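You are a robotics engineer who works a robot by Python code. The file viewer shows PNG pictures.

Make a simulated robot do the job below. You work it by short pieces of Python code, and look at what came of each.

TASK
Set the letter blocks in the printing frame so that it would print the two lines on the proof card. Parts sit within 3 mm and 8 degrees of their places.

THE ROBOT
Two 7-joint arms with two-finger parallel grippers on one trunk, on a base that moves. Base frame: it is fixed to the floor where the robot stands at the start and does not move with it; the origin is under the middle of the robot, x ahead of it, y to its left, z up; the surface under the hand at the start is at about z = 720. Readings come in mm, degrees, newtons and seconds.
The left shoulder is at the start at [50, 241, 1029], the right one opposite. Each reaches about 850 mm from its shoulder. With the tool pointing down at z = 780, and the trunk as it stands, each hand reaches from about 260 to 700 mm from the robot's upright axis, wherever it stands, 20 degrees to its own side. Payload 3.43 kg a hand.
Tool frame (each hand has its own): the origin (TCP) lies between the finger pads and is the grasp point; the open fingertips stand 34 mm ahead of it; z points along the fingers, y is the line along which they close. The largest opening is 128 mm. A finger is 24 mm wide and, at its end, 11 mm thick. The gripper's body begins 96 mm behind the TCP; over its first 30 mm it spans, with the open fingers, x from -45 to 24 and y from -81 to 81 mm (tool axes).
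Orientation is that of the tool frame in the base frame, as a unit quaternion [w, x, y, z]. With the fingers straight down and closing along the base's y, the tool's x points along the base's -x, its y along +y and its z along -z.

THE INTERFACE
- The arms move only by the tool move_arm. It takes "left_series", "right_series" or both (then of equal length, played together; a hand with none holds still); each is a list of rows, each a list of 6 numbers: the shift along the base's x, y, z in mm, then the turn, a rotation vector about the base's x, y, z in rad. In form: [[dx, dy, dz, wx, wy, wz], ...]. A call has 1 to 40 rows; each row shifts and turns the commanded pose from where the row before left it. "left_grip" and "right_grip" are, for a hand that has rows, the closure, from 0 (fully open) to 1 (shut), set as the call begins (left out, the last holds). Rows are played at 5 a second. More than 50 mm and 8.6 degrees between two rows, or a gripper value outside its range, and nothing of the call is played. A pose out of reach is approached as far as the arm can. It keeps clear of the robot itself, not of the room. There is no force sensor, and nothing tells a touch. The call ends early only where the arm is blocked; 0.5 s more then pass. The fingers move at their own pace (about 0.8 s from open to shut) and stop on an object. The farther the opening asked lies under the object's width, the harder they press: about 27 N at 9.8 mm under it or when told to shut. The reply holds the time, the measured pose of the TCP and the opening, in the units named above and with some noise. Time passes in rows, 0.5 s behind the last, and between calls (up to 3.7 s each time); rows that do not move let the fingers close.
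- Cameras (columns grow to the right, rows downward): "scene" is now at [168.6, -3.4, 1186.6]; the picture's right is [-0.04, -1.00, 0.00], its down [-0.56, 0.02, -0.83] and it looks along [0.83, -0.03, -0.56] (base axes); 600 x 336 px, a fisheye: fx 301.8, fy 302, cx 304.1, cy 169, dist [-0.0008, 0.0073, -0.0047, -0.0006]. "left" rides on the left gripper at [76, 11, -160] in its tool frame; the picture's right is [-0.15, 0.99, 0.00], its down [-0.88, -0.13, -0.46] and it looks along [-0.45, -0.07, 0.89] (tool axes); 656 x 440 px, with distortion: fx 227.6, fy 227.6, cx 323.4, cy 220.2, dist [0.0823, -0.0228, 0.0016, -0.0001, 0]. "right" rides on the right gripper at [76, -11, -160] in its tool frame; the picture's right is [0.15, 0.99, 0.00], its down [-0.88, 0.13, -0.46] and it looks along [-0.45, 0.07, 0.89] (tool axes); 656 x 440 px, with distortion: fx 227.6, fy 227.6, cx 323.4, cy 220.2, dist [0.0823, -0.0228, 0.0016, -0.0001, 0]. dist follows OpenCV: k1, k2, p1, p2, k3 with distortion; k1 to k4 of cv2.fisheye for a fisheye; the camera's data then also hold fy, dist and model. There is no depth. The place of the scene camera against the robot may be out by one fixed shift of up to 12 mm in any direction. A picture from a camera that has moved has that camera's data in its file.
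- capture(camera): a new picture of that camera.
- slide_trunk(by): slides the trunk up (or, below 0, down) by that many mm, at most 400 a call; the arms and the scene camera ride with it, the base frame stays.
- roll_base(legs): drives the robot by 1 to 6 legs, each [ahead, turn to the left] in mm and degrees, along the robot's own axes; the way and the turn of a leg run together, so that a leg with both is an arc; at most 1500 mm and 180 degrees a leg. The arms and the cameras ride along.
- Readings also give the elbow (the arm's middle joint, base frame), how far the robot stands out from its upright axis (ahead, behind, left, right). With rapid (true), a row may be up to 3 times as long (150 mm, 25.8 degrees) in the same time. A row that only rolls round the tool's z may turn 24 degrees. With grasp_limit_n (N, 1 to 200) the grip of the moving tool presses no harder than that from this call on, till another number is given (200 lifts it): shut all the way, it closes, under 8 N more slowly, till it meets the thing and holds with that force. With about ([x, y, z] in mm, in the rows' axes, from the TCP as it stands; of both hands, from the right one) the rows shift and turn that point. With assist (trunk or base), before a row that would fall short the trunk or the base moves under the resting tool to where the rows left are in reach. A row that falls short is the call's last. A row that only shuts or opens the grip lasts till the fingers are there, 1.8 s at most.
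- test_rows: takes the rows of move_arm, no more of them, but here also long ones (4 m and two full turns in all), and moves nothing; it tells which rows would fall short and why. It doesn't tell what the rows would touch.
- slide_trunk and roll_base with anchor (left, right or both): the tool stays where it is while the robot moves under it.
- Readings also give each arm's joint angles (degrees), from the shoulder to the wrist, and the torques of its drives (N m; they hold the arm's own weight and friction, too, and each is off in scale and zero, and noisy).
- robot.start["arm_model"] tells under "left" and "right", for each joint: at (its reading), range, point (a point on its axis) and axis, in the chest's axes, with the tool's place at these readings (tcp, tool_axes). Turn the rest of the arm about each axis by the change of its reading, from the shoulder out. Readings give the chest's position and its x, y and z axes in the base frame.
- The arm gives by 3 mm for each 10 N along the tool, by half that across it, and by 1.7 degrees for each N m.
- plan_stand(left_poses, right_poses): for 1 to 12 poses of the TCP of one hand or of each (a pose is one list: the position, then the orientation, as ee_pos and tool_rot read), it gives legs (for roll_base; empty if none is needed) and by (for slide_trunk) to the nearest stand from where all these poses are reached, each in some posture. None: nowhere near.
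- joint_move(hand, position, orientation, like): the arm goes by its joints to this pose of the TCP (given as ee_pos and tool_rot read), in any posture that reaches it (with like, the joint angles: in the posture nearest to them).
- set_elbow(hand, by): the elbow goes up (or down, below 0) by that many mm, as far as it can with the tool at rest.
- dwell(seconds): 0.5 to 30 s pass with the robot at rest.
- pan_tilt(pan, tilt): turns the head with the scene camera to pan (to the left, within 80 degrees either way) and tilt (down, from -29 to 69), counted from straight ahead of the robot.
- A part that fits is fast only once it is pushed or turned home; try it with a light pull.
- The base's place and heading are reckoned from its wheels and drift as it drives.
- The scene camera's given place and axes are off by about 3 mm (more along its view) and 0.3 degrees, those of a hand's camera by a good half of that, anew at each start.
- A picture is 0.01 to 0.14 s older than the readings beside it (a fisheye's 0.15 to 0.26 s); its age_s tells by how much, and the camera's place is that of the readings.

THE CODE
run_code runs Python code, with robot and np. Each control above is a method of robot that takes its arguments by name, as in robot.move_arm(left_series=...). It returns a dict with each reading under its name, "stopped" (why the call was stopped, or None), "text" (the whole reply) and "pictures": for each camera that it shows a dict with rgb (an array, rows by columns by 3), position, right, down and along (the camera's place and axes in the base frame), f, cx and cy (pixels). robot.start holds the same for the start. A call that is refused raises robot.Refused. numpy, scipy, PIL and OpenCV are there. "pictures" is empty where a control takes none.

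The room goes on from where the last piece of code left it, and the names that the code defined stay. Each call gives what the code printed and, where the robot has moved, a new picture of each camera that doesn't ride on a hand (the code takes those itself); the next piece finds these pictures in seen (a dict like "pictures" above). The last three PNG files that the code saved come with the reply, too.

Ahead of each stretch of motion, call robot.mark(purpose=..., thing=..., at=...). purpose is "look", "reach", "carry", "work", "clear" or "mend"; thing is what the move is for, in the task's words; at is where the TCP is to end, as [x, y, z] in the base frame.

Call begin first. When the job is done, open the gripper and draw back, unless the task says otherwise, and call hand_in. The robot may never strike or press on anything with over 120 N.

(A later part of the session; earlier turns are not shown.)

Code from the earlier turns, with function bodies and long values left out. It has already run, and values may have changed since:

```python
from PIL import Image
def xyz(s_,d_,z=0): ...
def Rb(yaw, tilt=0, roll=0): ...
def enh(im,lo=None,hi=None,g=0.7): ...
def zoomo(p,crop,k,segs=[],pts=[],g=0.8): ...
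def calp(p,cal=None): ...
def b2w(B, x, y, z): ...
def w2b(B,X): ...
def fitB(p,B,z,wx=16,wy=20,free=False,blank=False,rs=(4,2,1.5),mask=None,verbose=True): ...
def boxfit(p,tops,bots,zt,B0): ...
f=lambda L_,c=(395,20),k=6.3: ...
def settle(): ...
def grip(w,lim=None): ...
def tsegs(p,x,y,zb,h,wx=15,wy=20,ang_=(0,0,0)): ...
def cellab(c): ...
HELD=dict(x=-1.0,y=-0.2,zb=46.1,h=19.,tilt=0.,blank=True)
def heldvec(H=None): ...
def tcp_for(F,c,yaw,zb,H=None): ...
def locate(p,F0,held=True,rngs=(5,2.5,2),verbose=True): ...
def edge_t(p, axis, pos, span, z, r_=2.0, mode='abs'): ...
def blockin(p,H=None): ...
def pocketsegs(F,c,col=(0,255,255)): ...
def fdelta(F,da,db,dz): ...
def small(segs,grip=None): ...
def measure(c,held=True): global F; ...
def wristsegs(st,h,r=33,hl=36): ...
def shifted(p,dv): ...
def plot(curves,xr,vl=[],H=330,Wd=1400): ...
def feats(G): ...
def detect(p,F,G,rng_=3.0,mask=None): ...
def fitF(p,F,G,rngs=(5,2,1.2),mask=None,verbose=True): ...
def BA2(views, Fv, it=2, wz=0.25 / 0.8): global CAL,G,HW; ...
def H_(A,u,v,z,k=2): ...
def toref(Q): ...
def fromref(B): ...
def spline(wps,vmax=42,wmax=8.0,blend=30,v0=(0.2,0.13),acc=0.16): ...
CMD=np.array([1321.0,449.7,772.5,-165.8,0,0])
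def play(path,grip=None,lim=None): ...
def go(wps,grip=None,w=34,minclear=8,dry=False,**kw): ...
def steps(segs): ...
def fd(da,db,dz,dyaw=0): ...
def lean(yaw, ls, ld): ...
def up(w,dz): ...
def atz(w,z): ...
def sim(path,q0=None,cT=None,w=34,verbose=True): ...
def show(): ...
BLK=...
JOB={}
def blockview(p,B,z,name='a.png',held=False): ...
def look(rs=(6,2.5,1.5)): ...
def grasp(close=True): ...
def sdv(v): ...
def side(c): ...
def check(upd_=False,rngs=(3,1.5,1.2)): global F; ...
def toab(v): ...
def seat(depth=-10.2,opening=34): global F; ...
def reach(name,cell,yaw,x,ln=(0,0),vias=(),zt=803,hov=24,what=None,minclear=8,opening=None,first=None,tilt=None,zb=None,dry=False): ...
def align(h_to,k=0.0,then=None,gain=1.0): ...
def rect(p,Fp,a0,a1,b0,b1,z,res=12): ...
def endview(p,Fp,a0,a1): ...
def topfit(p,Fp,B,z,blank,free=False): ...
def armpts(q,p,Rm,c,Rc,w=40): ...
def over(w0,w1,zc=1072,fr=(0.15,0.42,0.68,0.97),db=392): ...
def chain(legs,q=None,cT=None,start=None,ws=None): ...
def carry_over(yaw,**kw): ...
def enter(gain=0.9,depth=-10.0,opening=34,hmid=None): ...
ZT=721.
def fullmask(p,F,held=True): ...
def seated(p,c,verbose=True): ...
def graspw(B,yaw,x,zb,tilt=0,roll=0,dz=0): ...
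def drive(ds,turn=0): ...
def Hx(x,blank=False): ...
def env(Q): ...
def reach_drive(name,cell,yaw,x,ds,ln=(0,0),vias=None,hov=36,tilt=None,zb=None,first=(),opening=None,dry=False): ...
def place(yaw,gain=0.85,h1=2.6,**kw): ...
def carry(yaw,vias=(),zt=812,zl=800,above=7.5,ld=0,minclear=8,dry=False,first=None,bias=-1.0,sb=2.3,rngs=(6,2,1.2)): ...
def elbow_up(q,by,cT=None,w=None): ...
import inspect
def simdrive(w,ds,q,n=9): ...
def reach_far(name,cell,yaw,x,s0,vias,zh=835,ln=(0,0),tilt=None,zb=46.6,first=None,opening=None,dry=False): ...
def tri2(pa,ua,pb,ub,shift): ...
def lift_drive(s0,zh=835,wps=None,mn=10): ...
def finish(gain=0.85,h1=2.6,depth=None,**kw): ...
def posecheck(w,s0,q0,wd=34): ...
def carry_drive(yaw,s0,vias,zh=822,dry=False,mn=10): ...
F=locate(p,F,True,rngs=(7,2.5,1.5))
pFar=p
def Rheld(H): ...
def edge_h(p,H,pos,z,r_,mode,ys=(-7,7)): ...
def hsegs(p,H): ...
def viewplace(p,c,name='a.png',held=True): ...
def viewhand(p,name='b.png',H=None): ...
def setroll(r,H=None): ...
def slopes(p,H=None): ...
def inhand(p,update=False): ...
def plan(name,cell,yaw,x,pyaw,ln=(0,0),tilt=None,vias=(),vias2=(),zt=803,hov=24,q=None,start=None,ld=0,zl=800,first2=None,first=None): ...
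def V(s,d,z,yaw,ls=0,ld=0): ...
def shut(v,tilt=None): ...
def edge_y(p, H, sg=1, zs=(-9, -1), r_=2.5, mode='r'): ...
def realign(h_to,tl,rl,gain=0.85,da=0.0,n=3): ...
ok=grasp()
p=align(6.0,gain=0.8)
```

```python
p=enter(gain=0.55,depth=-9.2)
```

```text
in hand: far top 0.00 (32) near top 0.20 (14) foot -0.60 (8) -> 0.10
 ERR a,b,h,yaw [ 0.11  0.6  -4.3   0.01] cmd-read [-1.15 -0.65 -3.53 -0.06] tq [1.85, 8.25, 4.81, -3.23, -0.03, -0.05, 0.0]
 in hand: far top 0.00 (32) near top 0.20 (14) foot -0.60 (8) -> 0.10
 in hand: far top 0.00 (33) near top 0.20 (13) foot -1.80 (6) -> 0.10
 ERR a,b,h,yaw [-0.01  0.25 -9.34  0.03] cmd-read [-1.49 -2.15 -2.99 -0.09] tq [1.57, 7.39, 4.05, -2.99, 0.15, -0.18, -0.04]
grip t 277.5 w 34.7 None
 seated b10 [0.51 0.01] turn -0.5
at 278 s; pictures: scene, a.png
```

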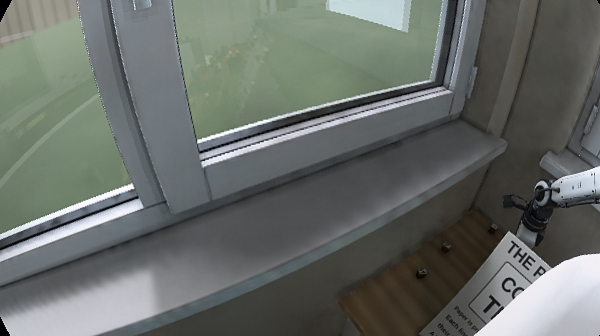

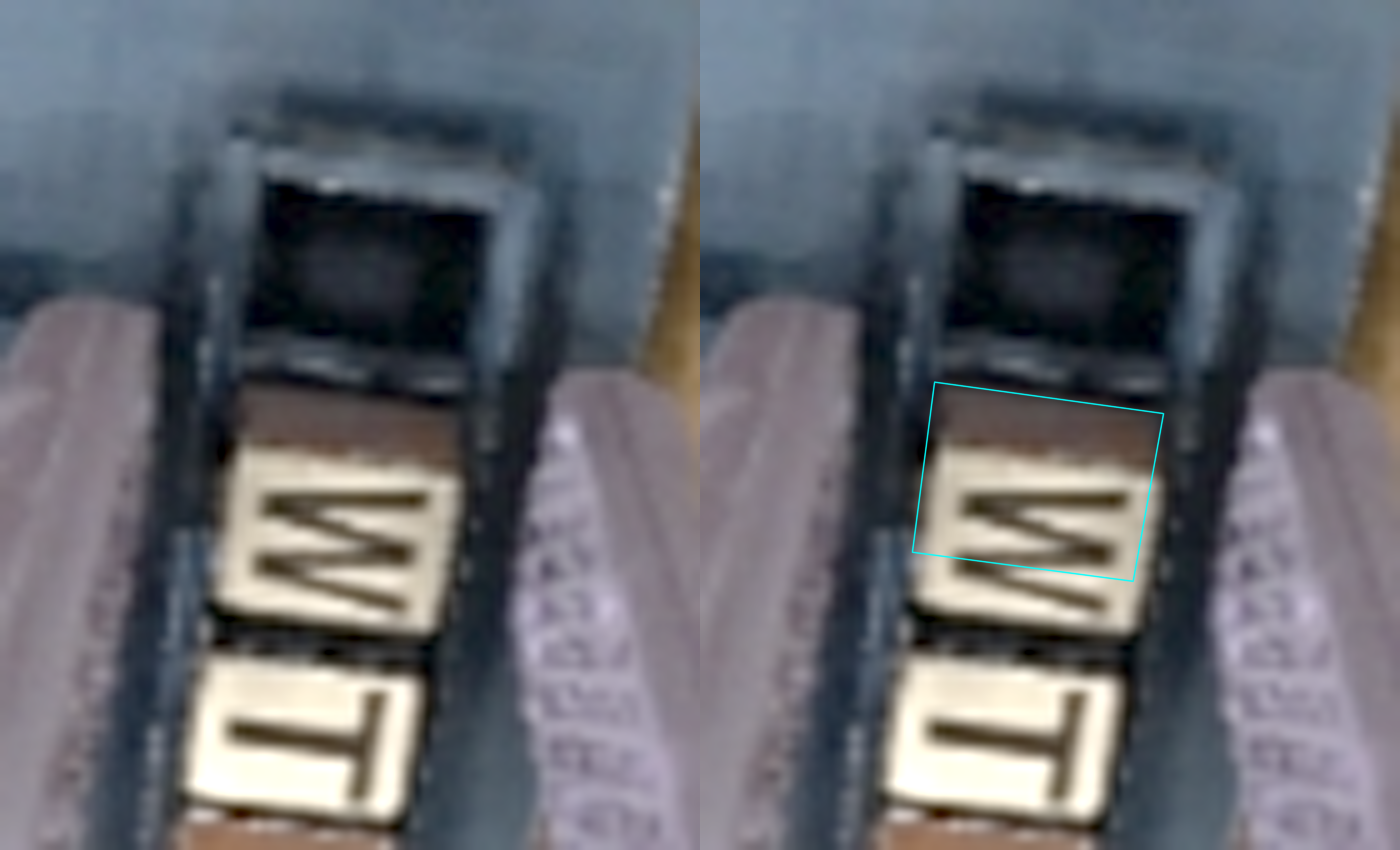

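```python
q,w=plan('P','f8',-84,-3.5,-166,ln=(-9.5,0))
p=reach('P','f8',-84,-3.5,ln=(-9.5,0),zb=44.0,hov=26)
Image.fromarray(enh(p['f32'])).resize((1312,880),Image.BICUBIC).save('b.png');pP=p
```

```text
P f8 g [1568.8  349.4  767.1  -83.2   -1.1   -9.4] tg [1387.6  381.5  792.9 -165.9   -1.1   -9.4]
 sim rows 16 ok True clear (14.6, 'sill', 'flange', 15) end (15.6, 'sill', 'flange') limit (46.8, 2, 2) q [  47.   89.  -86.   81.  -81.   42. -109.] elb [1298.  286. 1209.]
 sim rows 3 ok True clear (15.2, 'wall', 'hand', 3) end (15.2, 'wall', 'hand') limit (57.7, 2, 0) q [  45.   86.  -87.   78.  -80.   40. -111.] elb [1311.  284. 1195.]
 sim rows 16 ok True clear (15.0, 'sill', 'flange', 2) end (34.8, 'card', 'hand') limit (37.7, 2, 14) q [ 39. 107. -98.  98. -97.  29. -15.] elb [1232.  278. 1278.]
 sim rows 2 ok True clear (30.3, 'card', 'wrist', 2) end (30.3, 'card', 'wrist') limit (40.1, 2, 0) q [  39.  104. -100.   96.  -98.   27.  -14.] elb [1241.  281. 1267.]
 sim rows 16 ok True clear (14.5, 'sill', 'flange', 15) end (15.7, 'sill', 'flange') limit (46.8, 2, 2) q [  47.   89.  -86.   81.  -81.   42. -109.] elb [1298.  286. 1209.]
 t 281.2 at [1566.1  350.2  792.3  -83.3   -1.3   -9.7] w 34.7 q [43.4, 89.2, -82.1, 81.4, -81.5, 42.1, -109.0] elb [1296.  284. 1210.] chest [1235. -266. 1225.] clear 14.8 ('sill', 'flange')
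block [1572.31  352.23  -83.91   15.04   19.54] n 20 res 0.21
 block vs hand [-2.25  5.92] yaw -0.7 cmd-read [-1.19 -1.27 -1.42  0.  ]
at 281 s; pictures: scene, a.png, b.png
```

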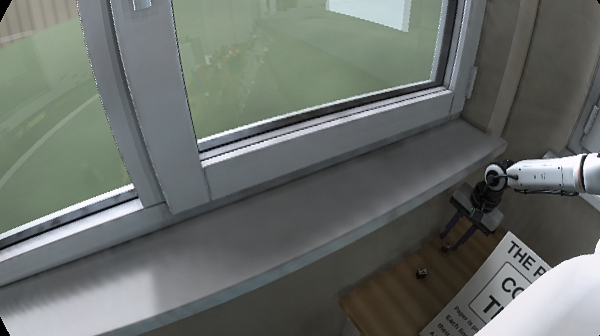

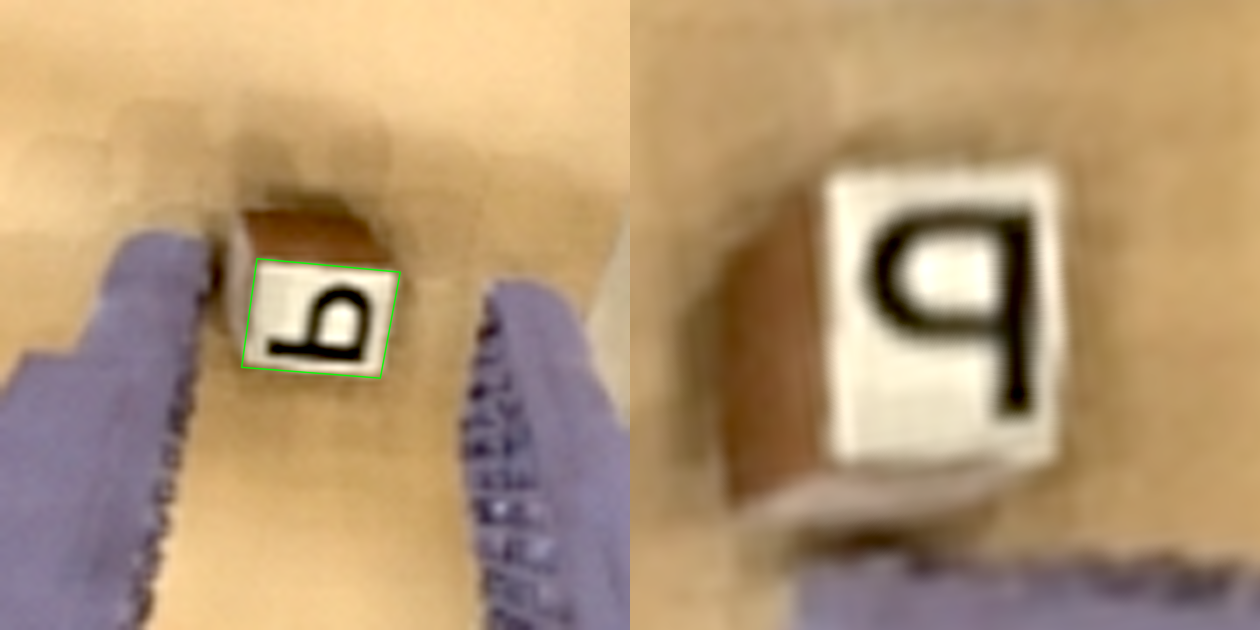

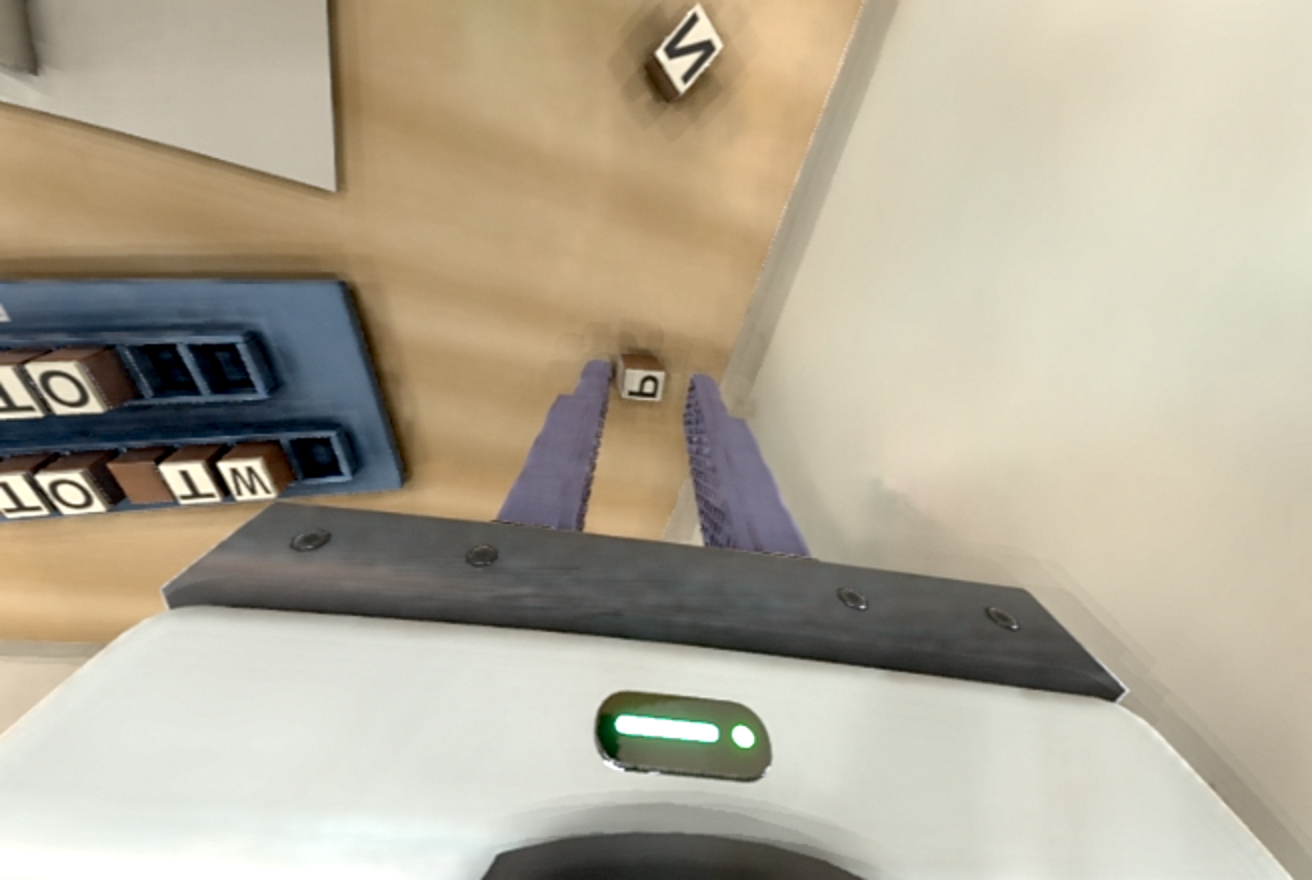

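```python
JOB['zb']=44.5;ok=grasp()
```

```text
sim rows 4 ok True clear (15.7, 'sill', 'flange', 0) end (17.5, 'wall', 'hand') limit (57.9, 2, 0) q [  42.   86.  -84.   78.  -80.   39. -110.] elb [1310.  284. 1194.]
 t 282.3 at [1568.1  348.7  767.8  -83.7   -1.2   -9.8] w 34.7 q [41.8, 85.9, -83.0, 77.8, -80.9, 39.6, -109.4] elb [1308.  285. 1198.] chest [1236. -265. 1225.] clear 16.8 ('wall', 'hand')
block [1572.24  351.62  -83.45   15.13   19.45] n 20 res 0.23
 foot in tool [-0.12 -4.75 45.41]
grip t 283.7 w 20.0 None
 in hand: far top 0.30 (11) near top 0.60 (24) foot -0.80 (2) -> 0.45
 slopes near,far,foot [(-1.1, 20), (0.0, 9), (3.4, 1)]
 held {'x': np.float64(0.3259492538921953), 'y': np.float64(-2.9967196882182776), 'zb': 45.410146995149006, 'h': 24.0, 'tilt': 1.3759706403450518, 'blank': False, 'roll': 9.744661896834893}
at 284 s; pictures: scene, a.png, b.png
```

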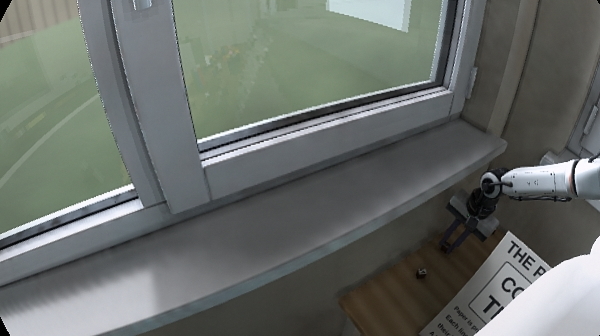

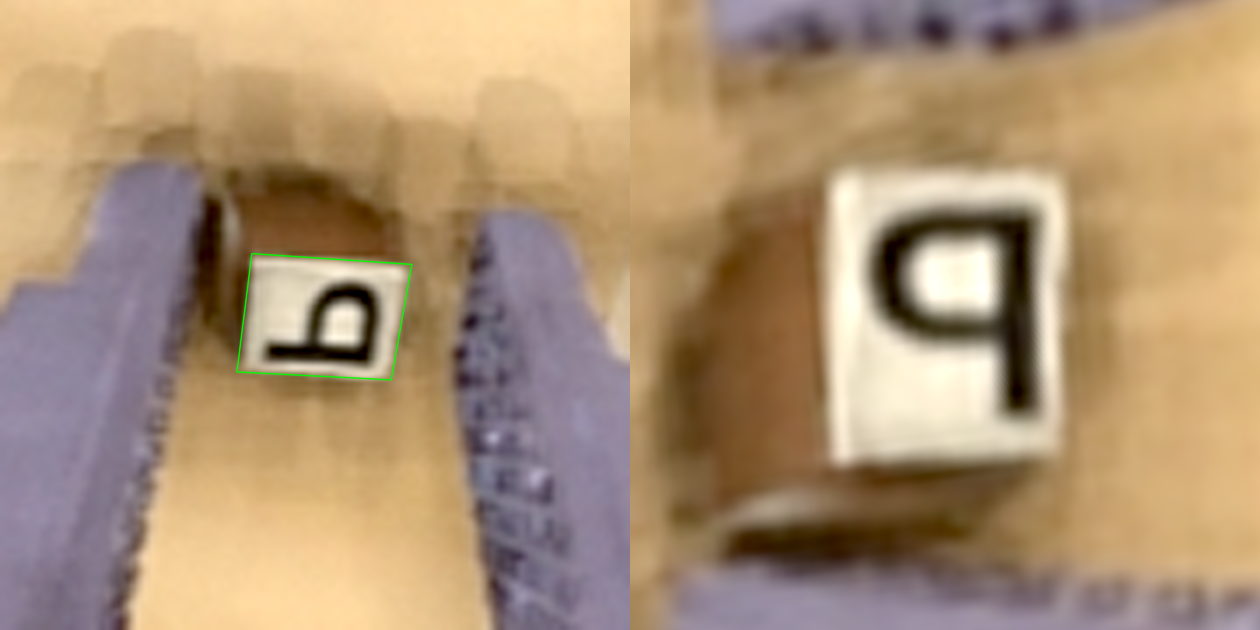

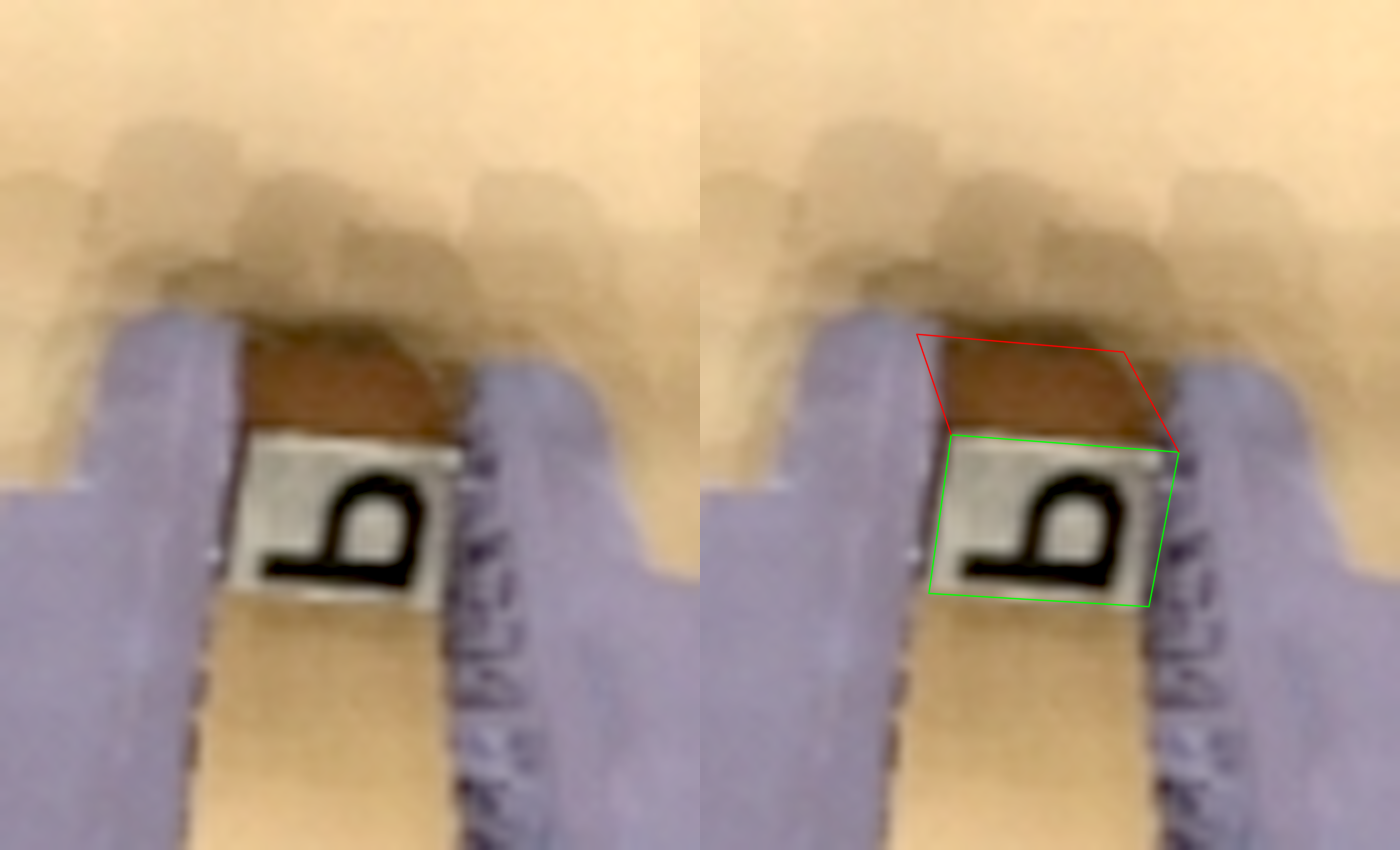

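```python
def regrip(dx,opening=30):
    J=JOB;w=CMD.copy();w[:2]+=sdv(Rb(CMD[3])[:,0])[:2]*dx
    robot.mark(purpose="mend",thing=J['what']+" (grip shifted to clear its neighbour in the frame)",at=xyz(*w[:3]).tolist())
    grip(opening);play(np.linspace(CMD,w,3))
    p=settle();Bn=fitB(p,J['B'],ZT+J['h'],15,20,blank=J['blank'],rs=(3,1.5));t,Rt=p['tool'];J['pg']=p
    v=Rt.T@(xyz(Bn[0],Bn[1],ZT)-t);print(' foot in tool',v,'cmd-read',CMD-p['cur']);blockview(p,Bn,ZT+J['h']);J['B']=Bn[:3];return v
v=regrip(4.3)
if -6<v[0]<-2: shut(v)
```

```text
grip t 284.5 w 29.9 None
block [1573.4   351.85  -85.16   15.08   19.45] n 20 res 0.21
 foot in tool [-4.53 -3.08 46.53] cmd-read [-1.69 -2.78 -2.19 -0.07  0.54  0.23]
grip t 286.3 w 19.8 None
 in hand: far top 0.00 (14) near top 0.20 (20) foot -1.60 (2) -> 0.10
 slopes near,far,foot [(-1.7, 18), (-2.3, 15), (0.0, 2)]
 held {'x': np.float64(-4.429567040952929), 'y': np.float64(-3.0714032722137374), 'zb': 46.52948474162276, 'h': 24.0, 'tilt': 1.5558012909029988, 'blank': False, 'roll': 9.680868119367148}
at 286 s; pictures: scene, a.png, b.png
```

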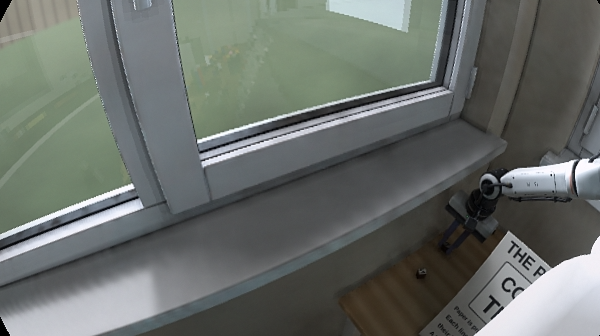

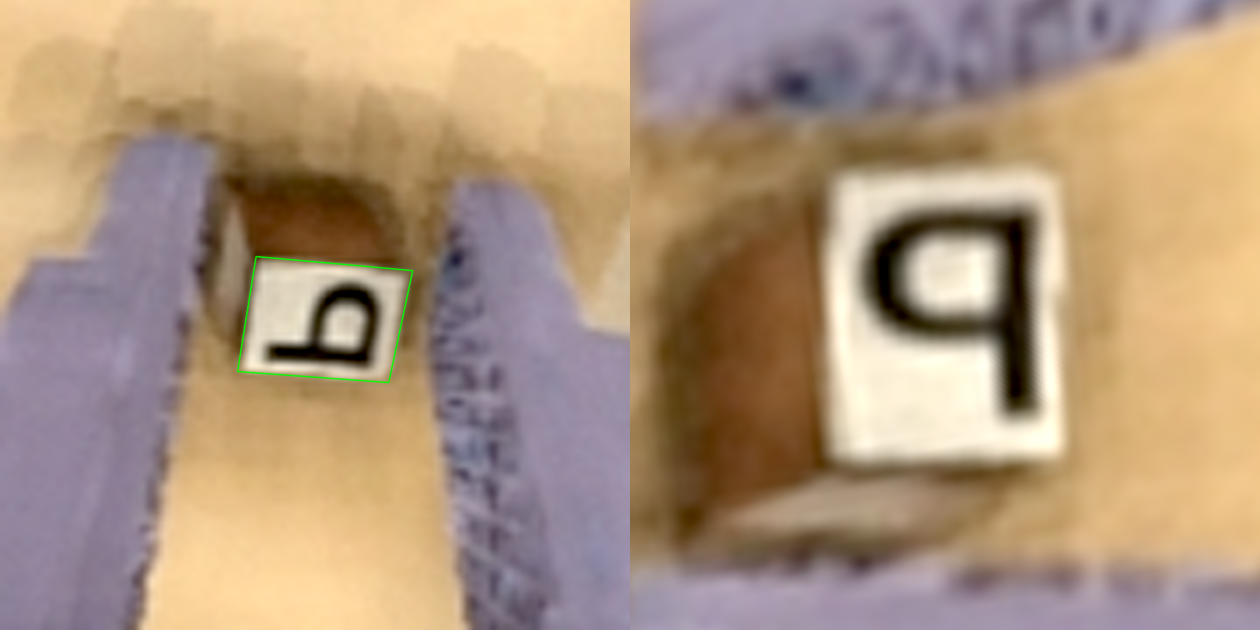

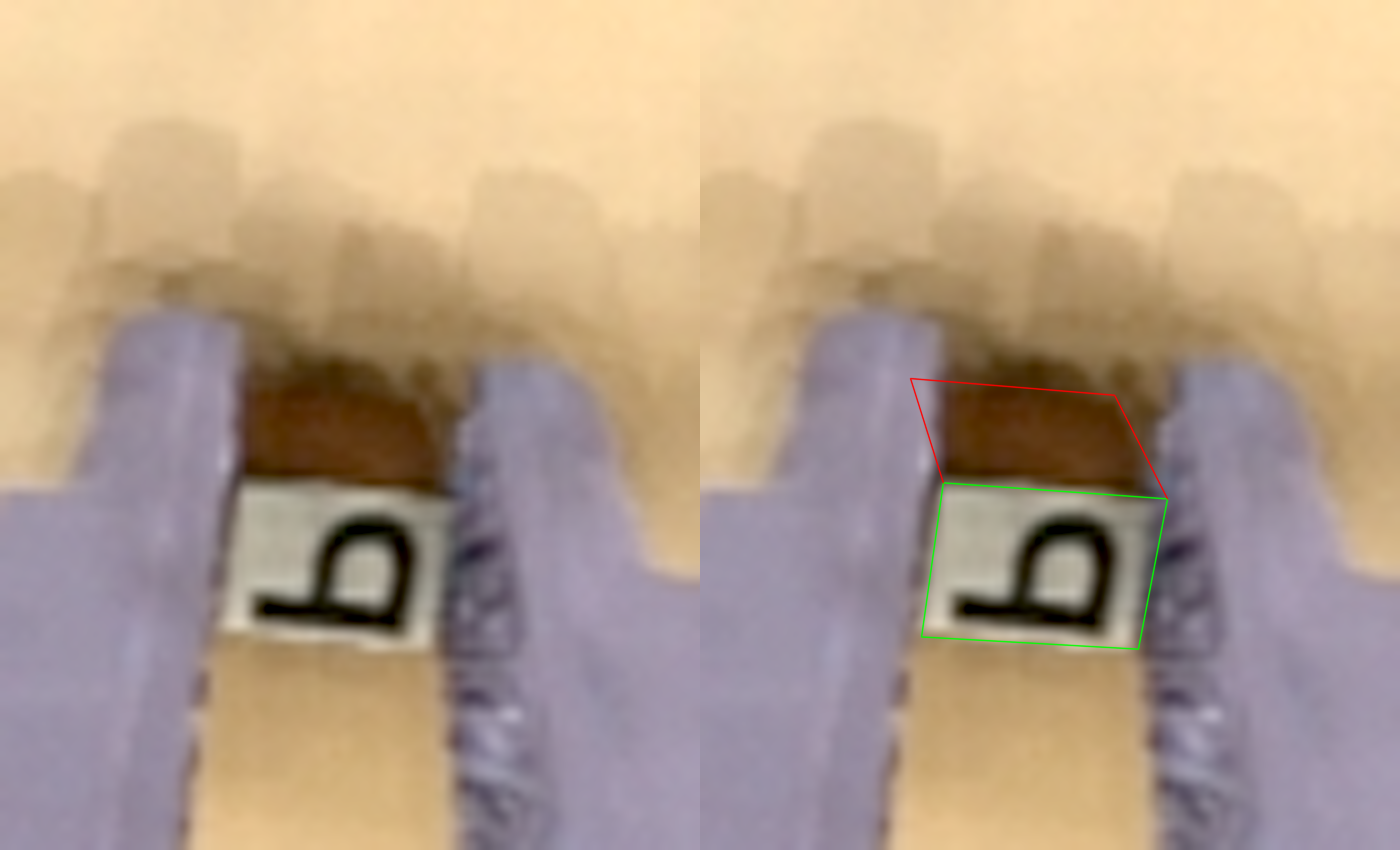

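```python
src=inspect.getsource(grasp).replace("    J['B']=Bn[:3];shut(","""    if abs(J['x'])>2 and v[0]*np.sign(J['x'])<1.6:
        w=CMD.copy();w[:2]+=sdv(Rb(CMD[3])[:,0])[:2]*(v[0]-J['x']);play(np.linspace(CMD,w,2));p=settle();Bn=fitB(p,Bn,ZT+J['h'],15,20,blank=J['blank'],rs=(3,1.5));t,Rt=p['tool'];J['pg']=p;v=Rt.T@(xyz(Bn[0],Bn[1],ZT)-t);print(' shifted; foot in tool',v)
    J['B']=Bn[:3];shut(""");exec(src)
def rolls(p,rs=(9,6,4,2,0),show_=(6,3,0)):
    for r in rs:
        H=dict(HELD);setroll(r,H);print(r,'y',round(H['y'],2),[float(x) for x in edge_y(p,H)],end='');slopes(p,H)
    ims=[]
    for r in show_:
        H=dict(HELD);setroll(r,H);ims.append(zoomo(calp(p),(305,176,345,222),14,hsegs(p,H),g=.6))
    Image.fromarray(np.hstack(ims)).save('b.png')
setroll(2.5)
p=carry(-166,zl=802,above=6,sb=1.8,bias=0);rolls(p)
```

```text
sim rows 16 ok True clear (15.6, 'sill', 'flange', 2) end (51.4, 'card', 'hand') limit (40.1, 2, 14) q [ 37. 104. -94.  91. -76.  35. -35.] elb [1244.  281. 1270.]
 t 289.8 at [1393.6  385.2  794.  -165.6   -2.    -2.7] w 19.7 q [40.8, 104.7, -96.3, 90.9, -78.2, 36.5, -33.7] elb [1240.  280. 1266.] chest [1235. -266. 1224.] clear 50.9 ('card', 'hand')
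frame [1324.71  423.76   14.17] dz,tilts [-0.49  0.01  0.01] (3dof [1324.65  423.99   14.22] ) n [4 9] res 0.1
 in hand: far top 0.00 (21) near top 0.20 (10) foot 0.00 (13) -> 0.03
 ERR a,b,h,yaw [ 1.31  2.36  7.31 -0.  ] cmd-read [-1.16 -2.65 -1.74 -0.02] tq [0.82, 8.71, 4.4, -1.96, -0.15, -0.04, 0.0]
9 y -2.86 [1.0, 7.0] slopes near,far,foot [(-5.7, 9), (-1.7, 13), (-2.9, 6)]
6 y -1.91 [0.4, 8.0] slopes near,far,foot [(-4.6, 9), (0.6, 12), (0.0, 9)]
4 y -1.27 [-0.1, 8.0] slopes near,far,foot [(-3.4, 9), (1.1, 12), (0.6, 11)]
2 y -0.64 [-0.6, 9.0] slopes near,far,foot [(-2.9, 9), (2.3, 12), (1.1, 12)]
0 y -0.0 [-1.0, 9.0] slopes near,far,foot [(-1.7, 9), (3.4, 12), (2.3, 12)]
at 290 s; pictures: scene, a.png, b.png
```

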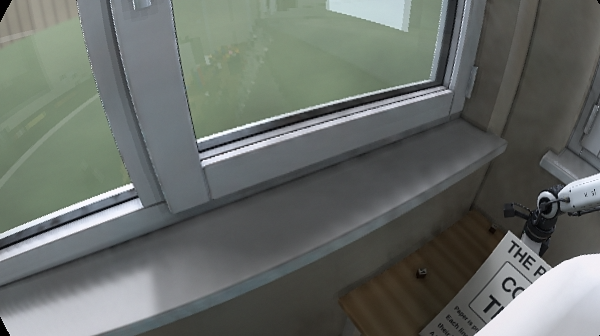

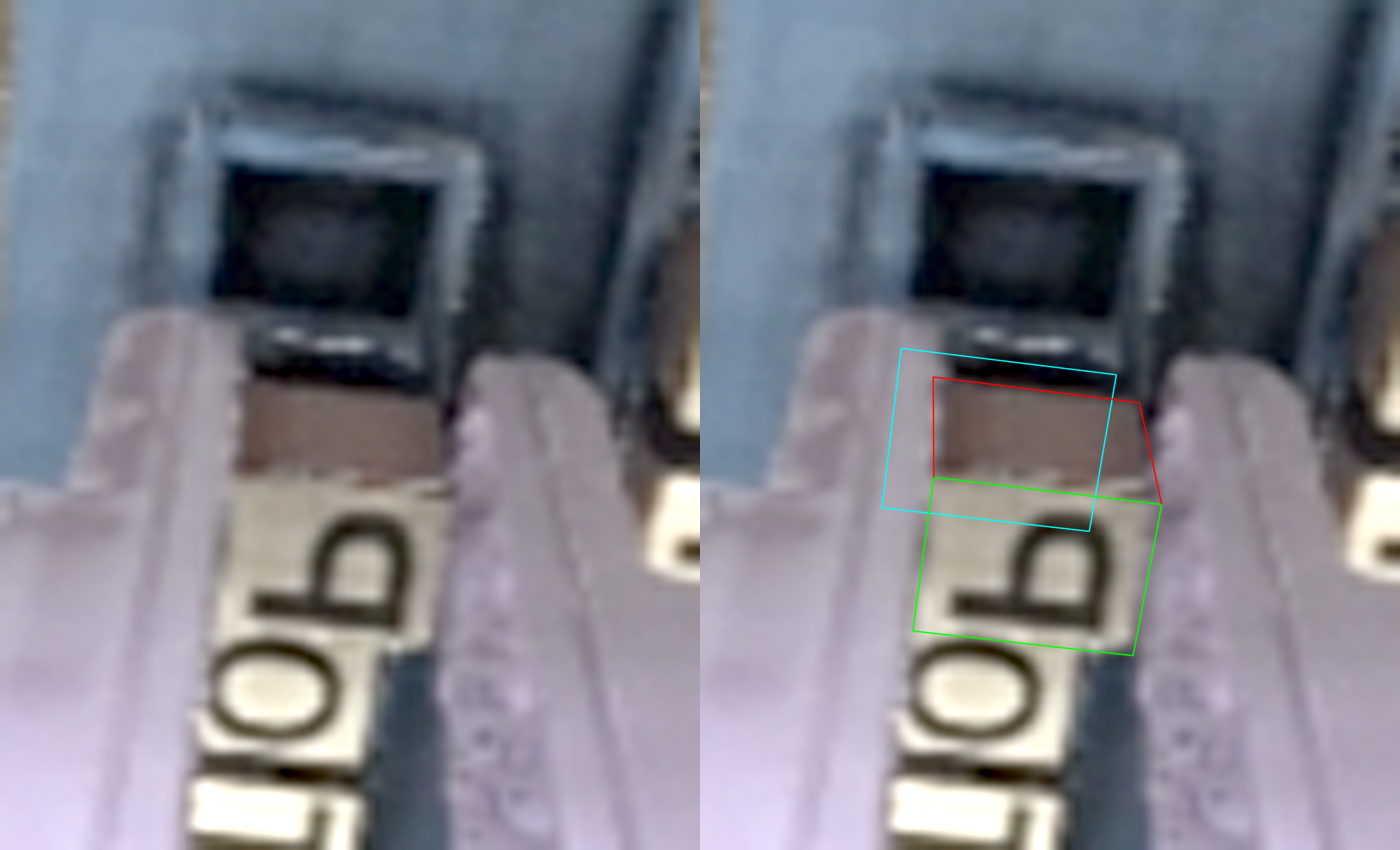

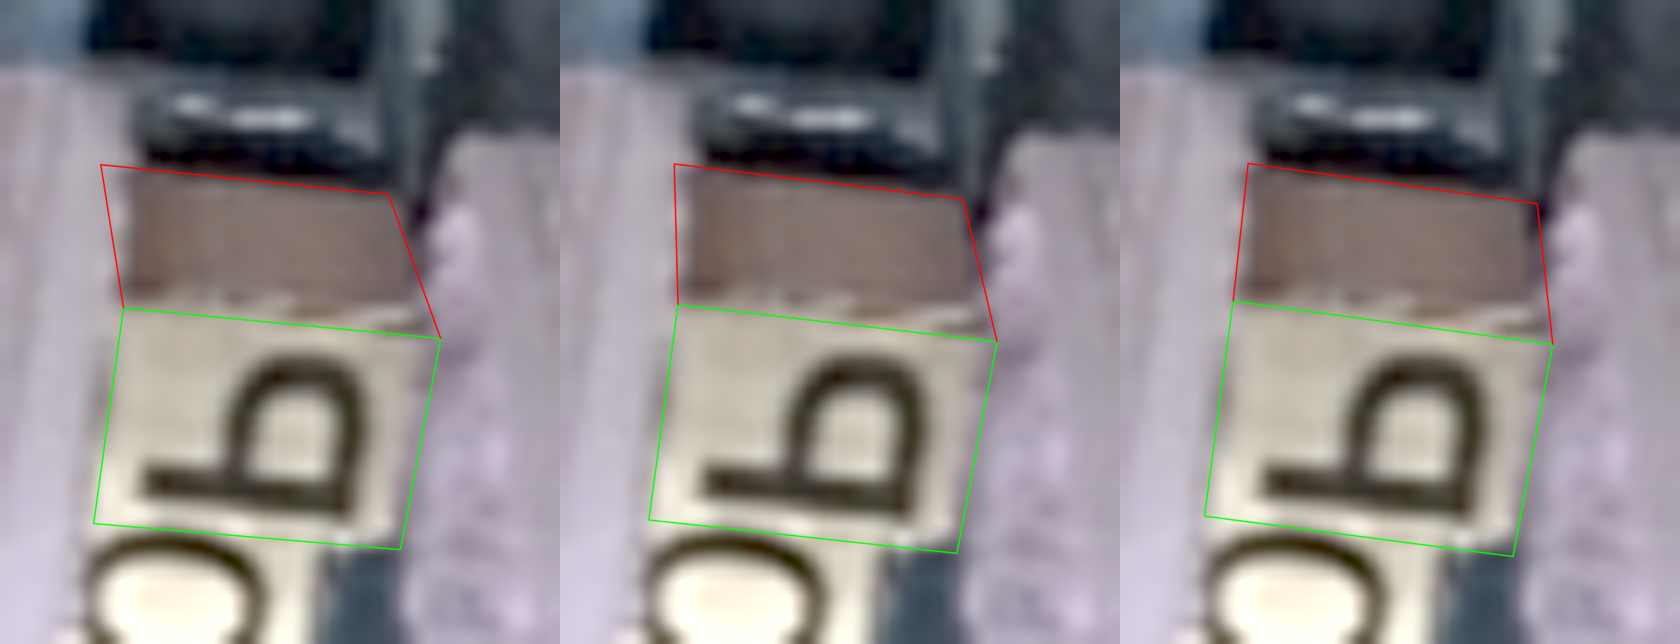

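```python
setroll(2.1);p=check()
p=align(3.6,gain=0.8)
if abs(p['err'][:2]).max()>1.45: p=align(min(1.8,p['err'][2]),gain=0.7)
if abs(p['err'][:2]).max()<1.5: p=enter(gain=0.65,depth=-9.1)
```

```text
in hand: far top -0.10 (19) near top 0.20 (9) foot -0.10 (11) -> 0.10
 ERR a,b,h,yaw [1.26 2.52 7.29 0.03] cmd-read [-1.16 -2.65 -1.74 -0.02] tq [0.82, 8.71, 4.4, -1.96, -0.15, -0.04, 0.0]
 in hand: far top 0.60 (21) near top 0.10 (9) foot -0.10 (11) -> 0.80
 ERR a,b,h,yaw [1.26 0.76 4.53 0.2 ] cmd-read [ 0.12 -2.25 -2.69 -0.18] tq [0.84, 8.46, 4.07, -2.01, -0.07, -0.03, -0.04]
 in hand: far top 0.40 (28) near top -0.10 (11) foot -0.40 (6) -> 0.15
 ERR a,b,h,yaw [-0.19  0.28 -4.41  0.01] cmd-read [-0.13 -1.62 -2.12 -0.14] tq [1.13, 8.32, 3.97, -2.22, -0.06, -0.05, -0.04]
 in hand: far top 0.40 (28) near top -0.10 (11) foot -0.40 (6) -> 0.15
 in hand: far top 0.40 (27) near top -0.10 (10) foot 1.00 (4) -> 0.60
 ERR a,b,h,yaw [ 0.47 -0.03 -7.23  0.18] cmd-read [-0.58 -2.78 -5.16 -0.15] tq [0.71, 7.05, 3.44, -2.17, -0.08, -0.15, -0.01]
grip t 293.1 w 34.5 None
 seated f8 [-0.24 -0.4 ] turn -0.0
at 293 s; pictures: scene, a.png
```

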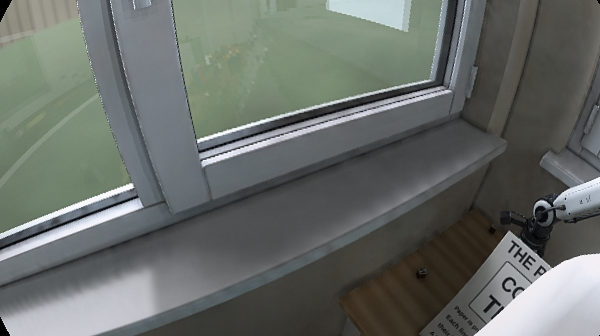

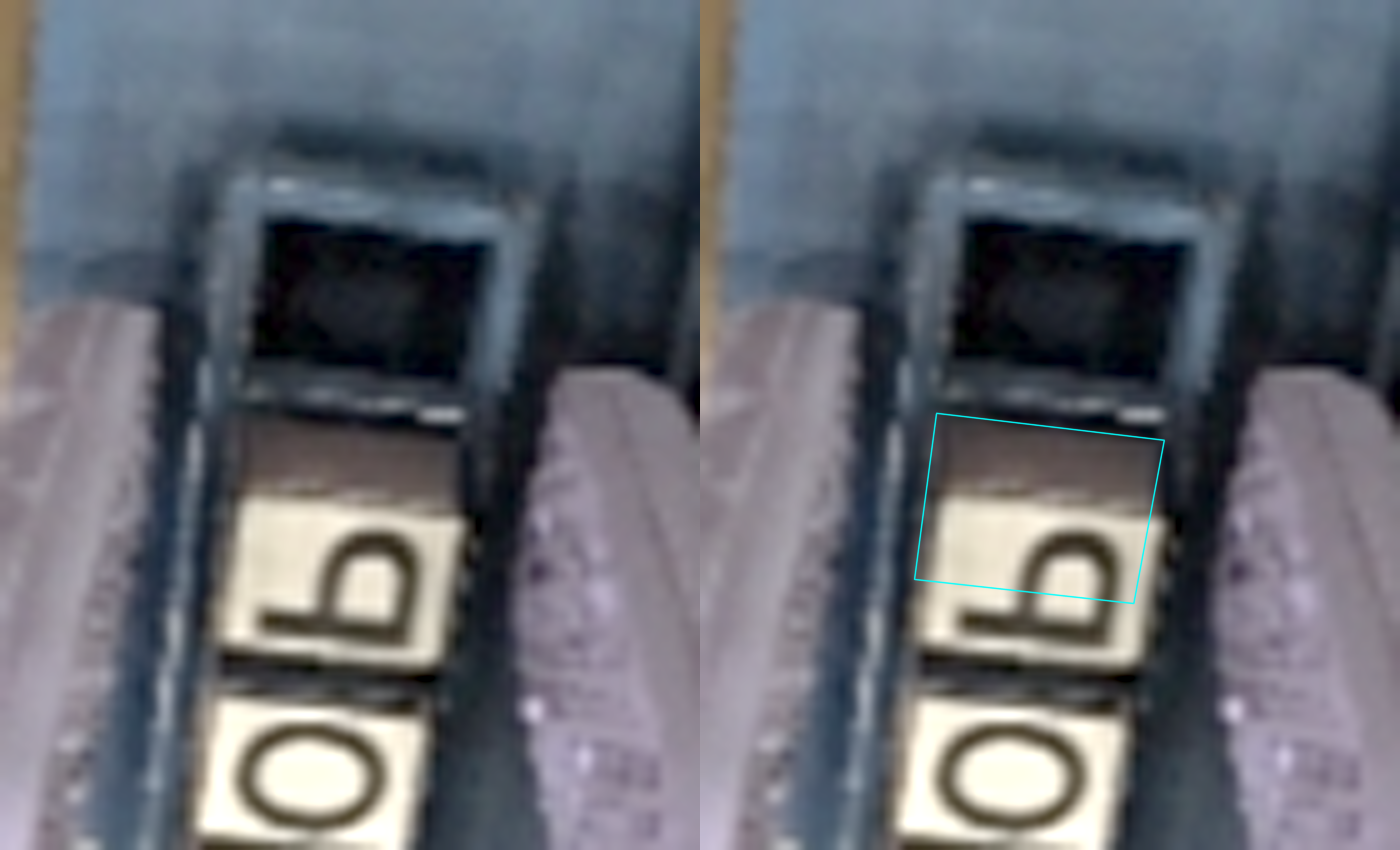

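```python
pPseat=p
x=fitB(pFar,fromref(BLK['X']),745,15,20,rs=(6,3,2));blockview(pFar,x,745);print(fromref(BLK['X']),pFar['F'],F)
def Vt(s,d,z,yaw,tl=0,rl=0): return [s,d,z,yaw,tl,rl]
for tl in (-17,-19):
  vsX=[Vt(1480,440,803,-100,-8),Vt(1510,505,803,-82,tl)]
  vsX2=[Vt(1508,495,806,-84,tl),Vt(1455,420,815,-130,-4),Vt(1425,405,818,-270,-2)]
  q,w=plan('X','f9',-82,6,-346,tilt=(tl,0),vias=vsX,vias2=vsX2,zt=795,first=[atz(CMD,803)],hov=26,first2=[])
```

```text
block [1521.2   542.49  100.66   15.16   19.55] n 20 res 0.21
[1520.63  542.02   98.64] [1325.67  424.45   14.16] [1323.93  423.48   14.27]
X f9 g [1520.2  539.1  768.1  -81.4  -17.     0. ] tg [1400.8  383.3  793.9 -345.7  -17.     0. ]
 sim rows 16 ok True clear (22.9, 'sill', 'wrist', 16) end (22.9, 'sill', 'wrist') limit (41.1, 7, 16) q [  46.   80.  -87.   47.  -80.   44. -131.] elb [1331.  279. 1176.]
 sim rows 3 ok True clear (16.1, 'sill', 'wrist', 3) end (16.1, 'sill', 'wrist') limit (34.5, 7, 3) q [  43.   74.  -86.   37.  -74.   43. -137.] elb [1350.  270. 1150.]
 sim rows 39 ok True clear (9.5, 'sill', 'hand', 29) end (64.3, 'card', 'hand') limit (34.5, 7, 0) q [  46.  107. -110.   86.  -25.   26.   94.] elb [1222.  277. 1270.]
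 sim rows 2 ok True clear (61.6, 'card', 'hand', 2) end (61.6, 'card', 'hand') limit (33.3, 3, 2) q [  48.  104. -114.   84.  -22.   25.   91.] elb [1229.  280. 1258.]
X f9 g [1520.   538.1  767.9  -81.4  -19.     0. ] tg [1399.8  383.6  793.7 -345.7  -19.     0. ]
 sim rows 16 ok True clear (25.4, 'wall', 'hand', 16) end (25.4, 'wall', 'hand') limit (41.3, 2, 2) q [  46.   82.  -87.   51.  -85.   42. -125.] elb [1325.  280. 1181.]
 sim rows 3 ok True clear (17.0, 'wall', 'hand', 3) end (17.0, 'wall', 'hand') limit (39.3, 4, 3) q [  43.   76.  -87.   41.  -79.   41. -132.] elb [1344.  272. 1156.]
 sim rows 39 ok True clear (8.0, 'sill', 'hand', 29) end (66.2, 'card', 'hand') limit (33.9, 3, 39) q [  49.  107. -113.   85.  -20.   26.   88.] elb [1218.  277. 1268.]
 sim rows 2 ok True clear (61.8, 'card', 'hand', 2) end (61.8, 'card', 'hand') limit (29.5, 3, 2) q [  52.  105. -118.   83.  -17.   25.   85.] elb [1224.  279. 1256.]
at 293 s; pictures: a.png
```

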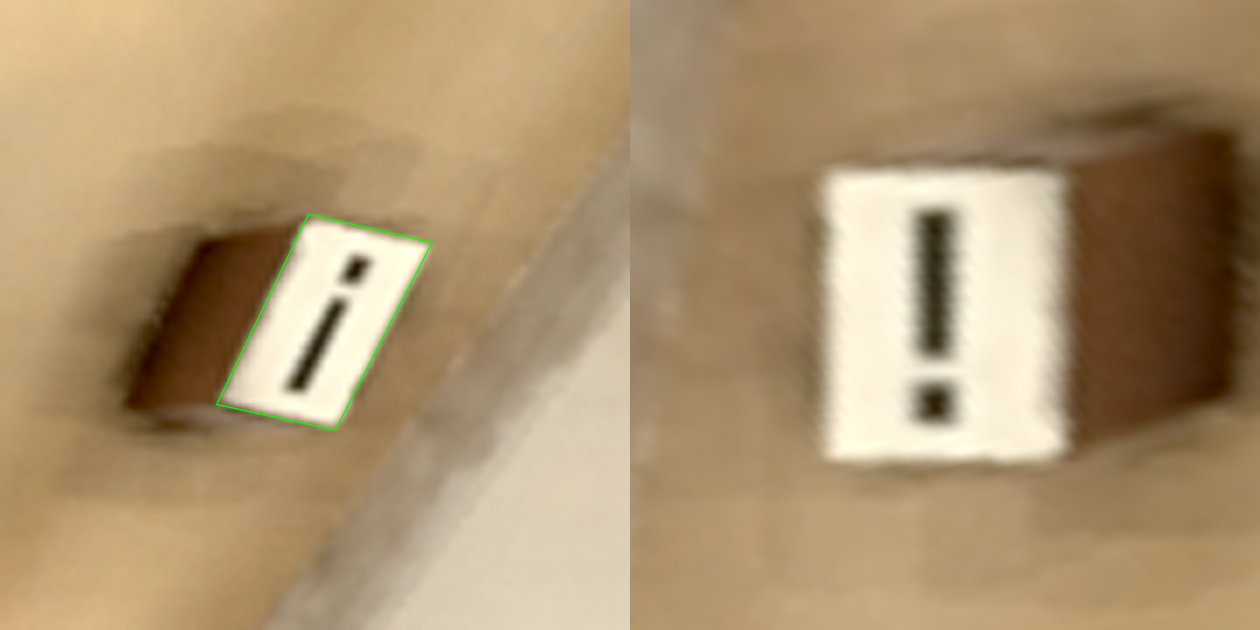

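```python
BLK['X']=(1518.0,544.5,100.0);tl=-18
vsX=[Vt(1480,440,803,-100,-8),Vt(1511,508,801,-81,tl)]
for vsX2 in ([Vt(1510,500,803,-84,tl),Vt(1462,415,812,-128,-4),Vt(1425,392,814,-270,0),Vt(1408,386,814,-320,-8)],
             [Vt(1510,500,803,-84,tl),Vt(1462,410,812,-128,-2),Vt(1430,390,814,-225,0),Vt(1412,386,814,-305,-2)]):
  q,w=plan('X','f9',-82,6,-346,tilt=(tl,0),vias=vsX,vias2=vsX2,zt=790,first=[atz(CMD,803)],hov=26,first2=[Vt(1518,530,792,-80,tl)])
```

```text
X f9 g [1520.   538.1  768.   -79.7  -18.     0. ] tg [1400.3  383.5  793.8 -345.7  -18.     0. ]
 sim rows 16 ok True clear (24.6, 'wall', 'hand', 16) end (24.6, 'wall', 'hand') limit (41.3, 2, 2) q [  46.   82.  -87.   49.  -82.   43. -130.] elb [1326.  280. 1180.]
 sim rows 3 ok True clear (16.7, 'wall', 'hand', 3) end (16.7, 'wall', 'hand') limit (35.5, 7, 3) q [  43.   76.  -87.   40.  -76.   41. -137.] elb [1345.  272. 1155.]
 sim rows 39 ok True clear (16.1, 'wall', 'block', 0) end (65.2, 'card', 'hand') limit (33.4, 3, 39) q [  51.  108. -114.   85.  -26.   26.   93.] elb [1215.  276. 1266.]
 sim rows 2 ok True clear (61.7, 'card', 'hand', 2) end (61.7, 'card', 'hand') limit (28.9, 3, 2) q [  54.  105. -118.   83.  -23.   25.   90.] elb [1221.  279. 1255.]
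X f9 g [1520.   538.1  768.   -79.7  -18.     0. ] tg [1400.3  383.5  793.8 -345.7  -18.     0. ]
 sim rows 16 ok True clear (24.6, 'wall', 'hand', 16) end (24.6, 'wall', 'hand') limit (41.3, 2, 2) q [  46.   82.  -87.   49.  -82.   43. -130.] elb [1326.  280. 1180.]
 sim rows 3 ok True clear (16.7, 'wall', 'hand', 3) end (16.7, 'wall', 'hand') limit (35.5, 7, 3) q [  43.   76.  -87.   40.  -76.   41. -137.] elb [1345.  272. 1155.]
 sim rows 39 ok True clear (16.1, 'wall', 'block', 0) end (65.2, 'card', 'hand') limit (33.6, 3, 39) q [  51.  108. -113.   85.  -26.   26.   93.] elb [1215.  276. 1266.]
 sim rows 2 ok True clear (61.7, 'card', 'hand', 2) end (61.7, 'card', 'hand') limit (29.1, 3, 2) q [  54.  105. -118.   83.  -23.   25.   90.] elb [1222.  279. 1255.]
at 293 s; pictures: none, as the robot has not moved
```

```python
p=reach('X','f9',-80,6,tilt=(-18,0),vias=vsX,zt=790,first=[atz(CMD,803)],hov=26,zb=45.5,what='block with the exclamation mark')
Image.fromarray(enh(p['f32'])).resize((1312,880),Image.BICUBIC).save('b.png');pX=p
```

```text
sim rows 16 ok True clear (24.3, 'wall', 'hand', 16) end (24.3, 'wall', 'hand') limit (41.3, 2, 2) q [  46.   81.  -87.   49.  -81.   43. -130.] elb [1327.  280. 1179.]
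 t 296.8 at [1519.7  532.5  793.5  -79.7  -17.9   -0.4] w 34.5 q [42.4, 81.4, -82.5, 49.0, -82.4, 43.1, -130.7] elb [1325.  278. 1177.] chest [1235. -266. 1224.] clear 21.9 ('wall', 'hand')
block [1518.74  541.09  100.92   15.37   19.26] n 20 res 0.25
 block vs hand [-8.43 -2.47] yaw 0.5 cmd-read [-1.01 -1.78 -1.66 -0.05]
at 297 s; pictures: scene, a.png, b.png
```

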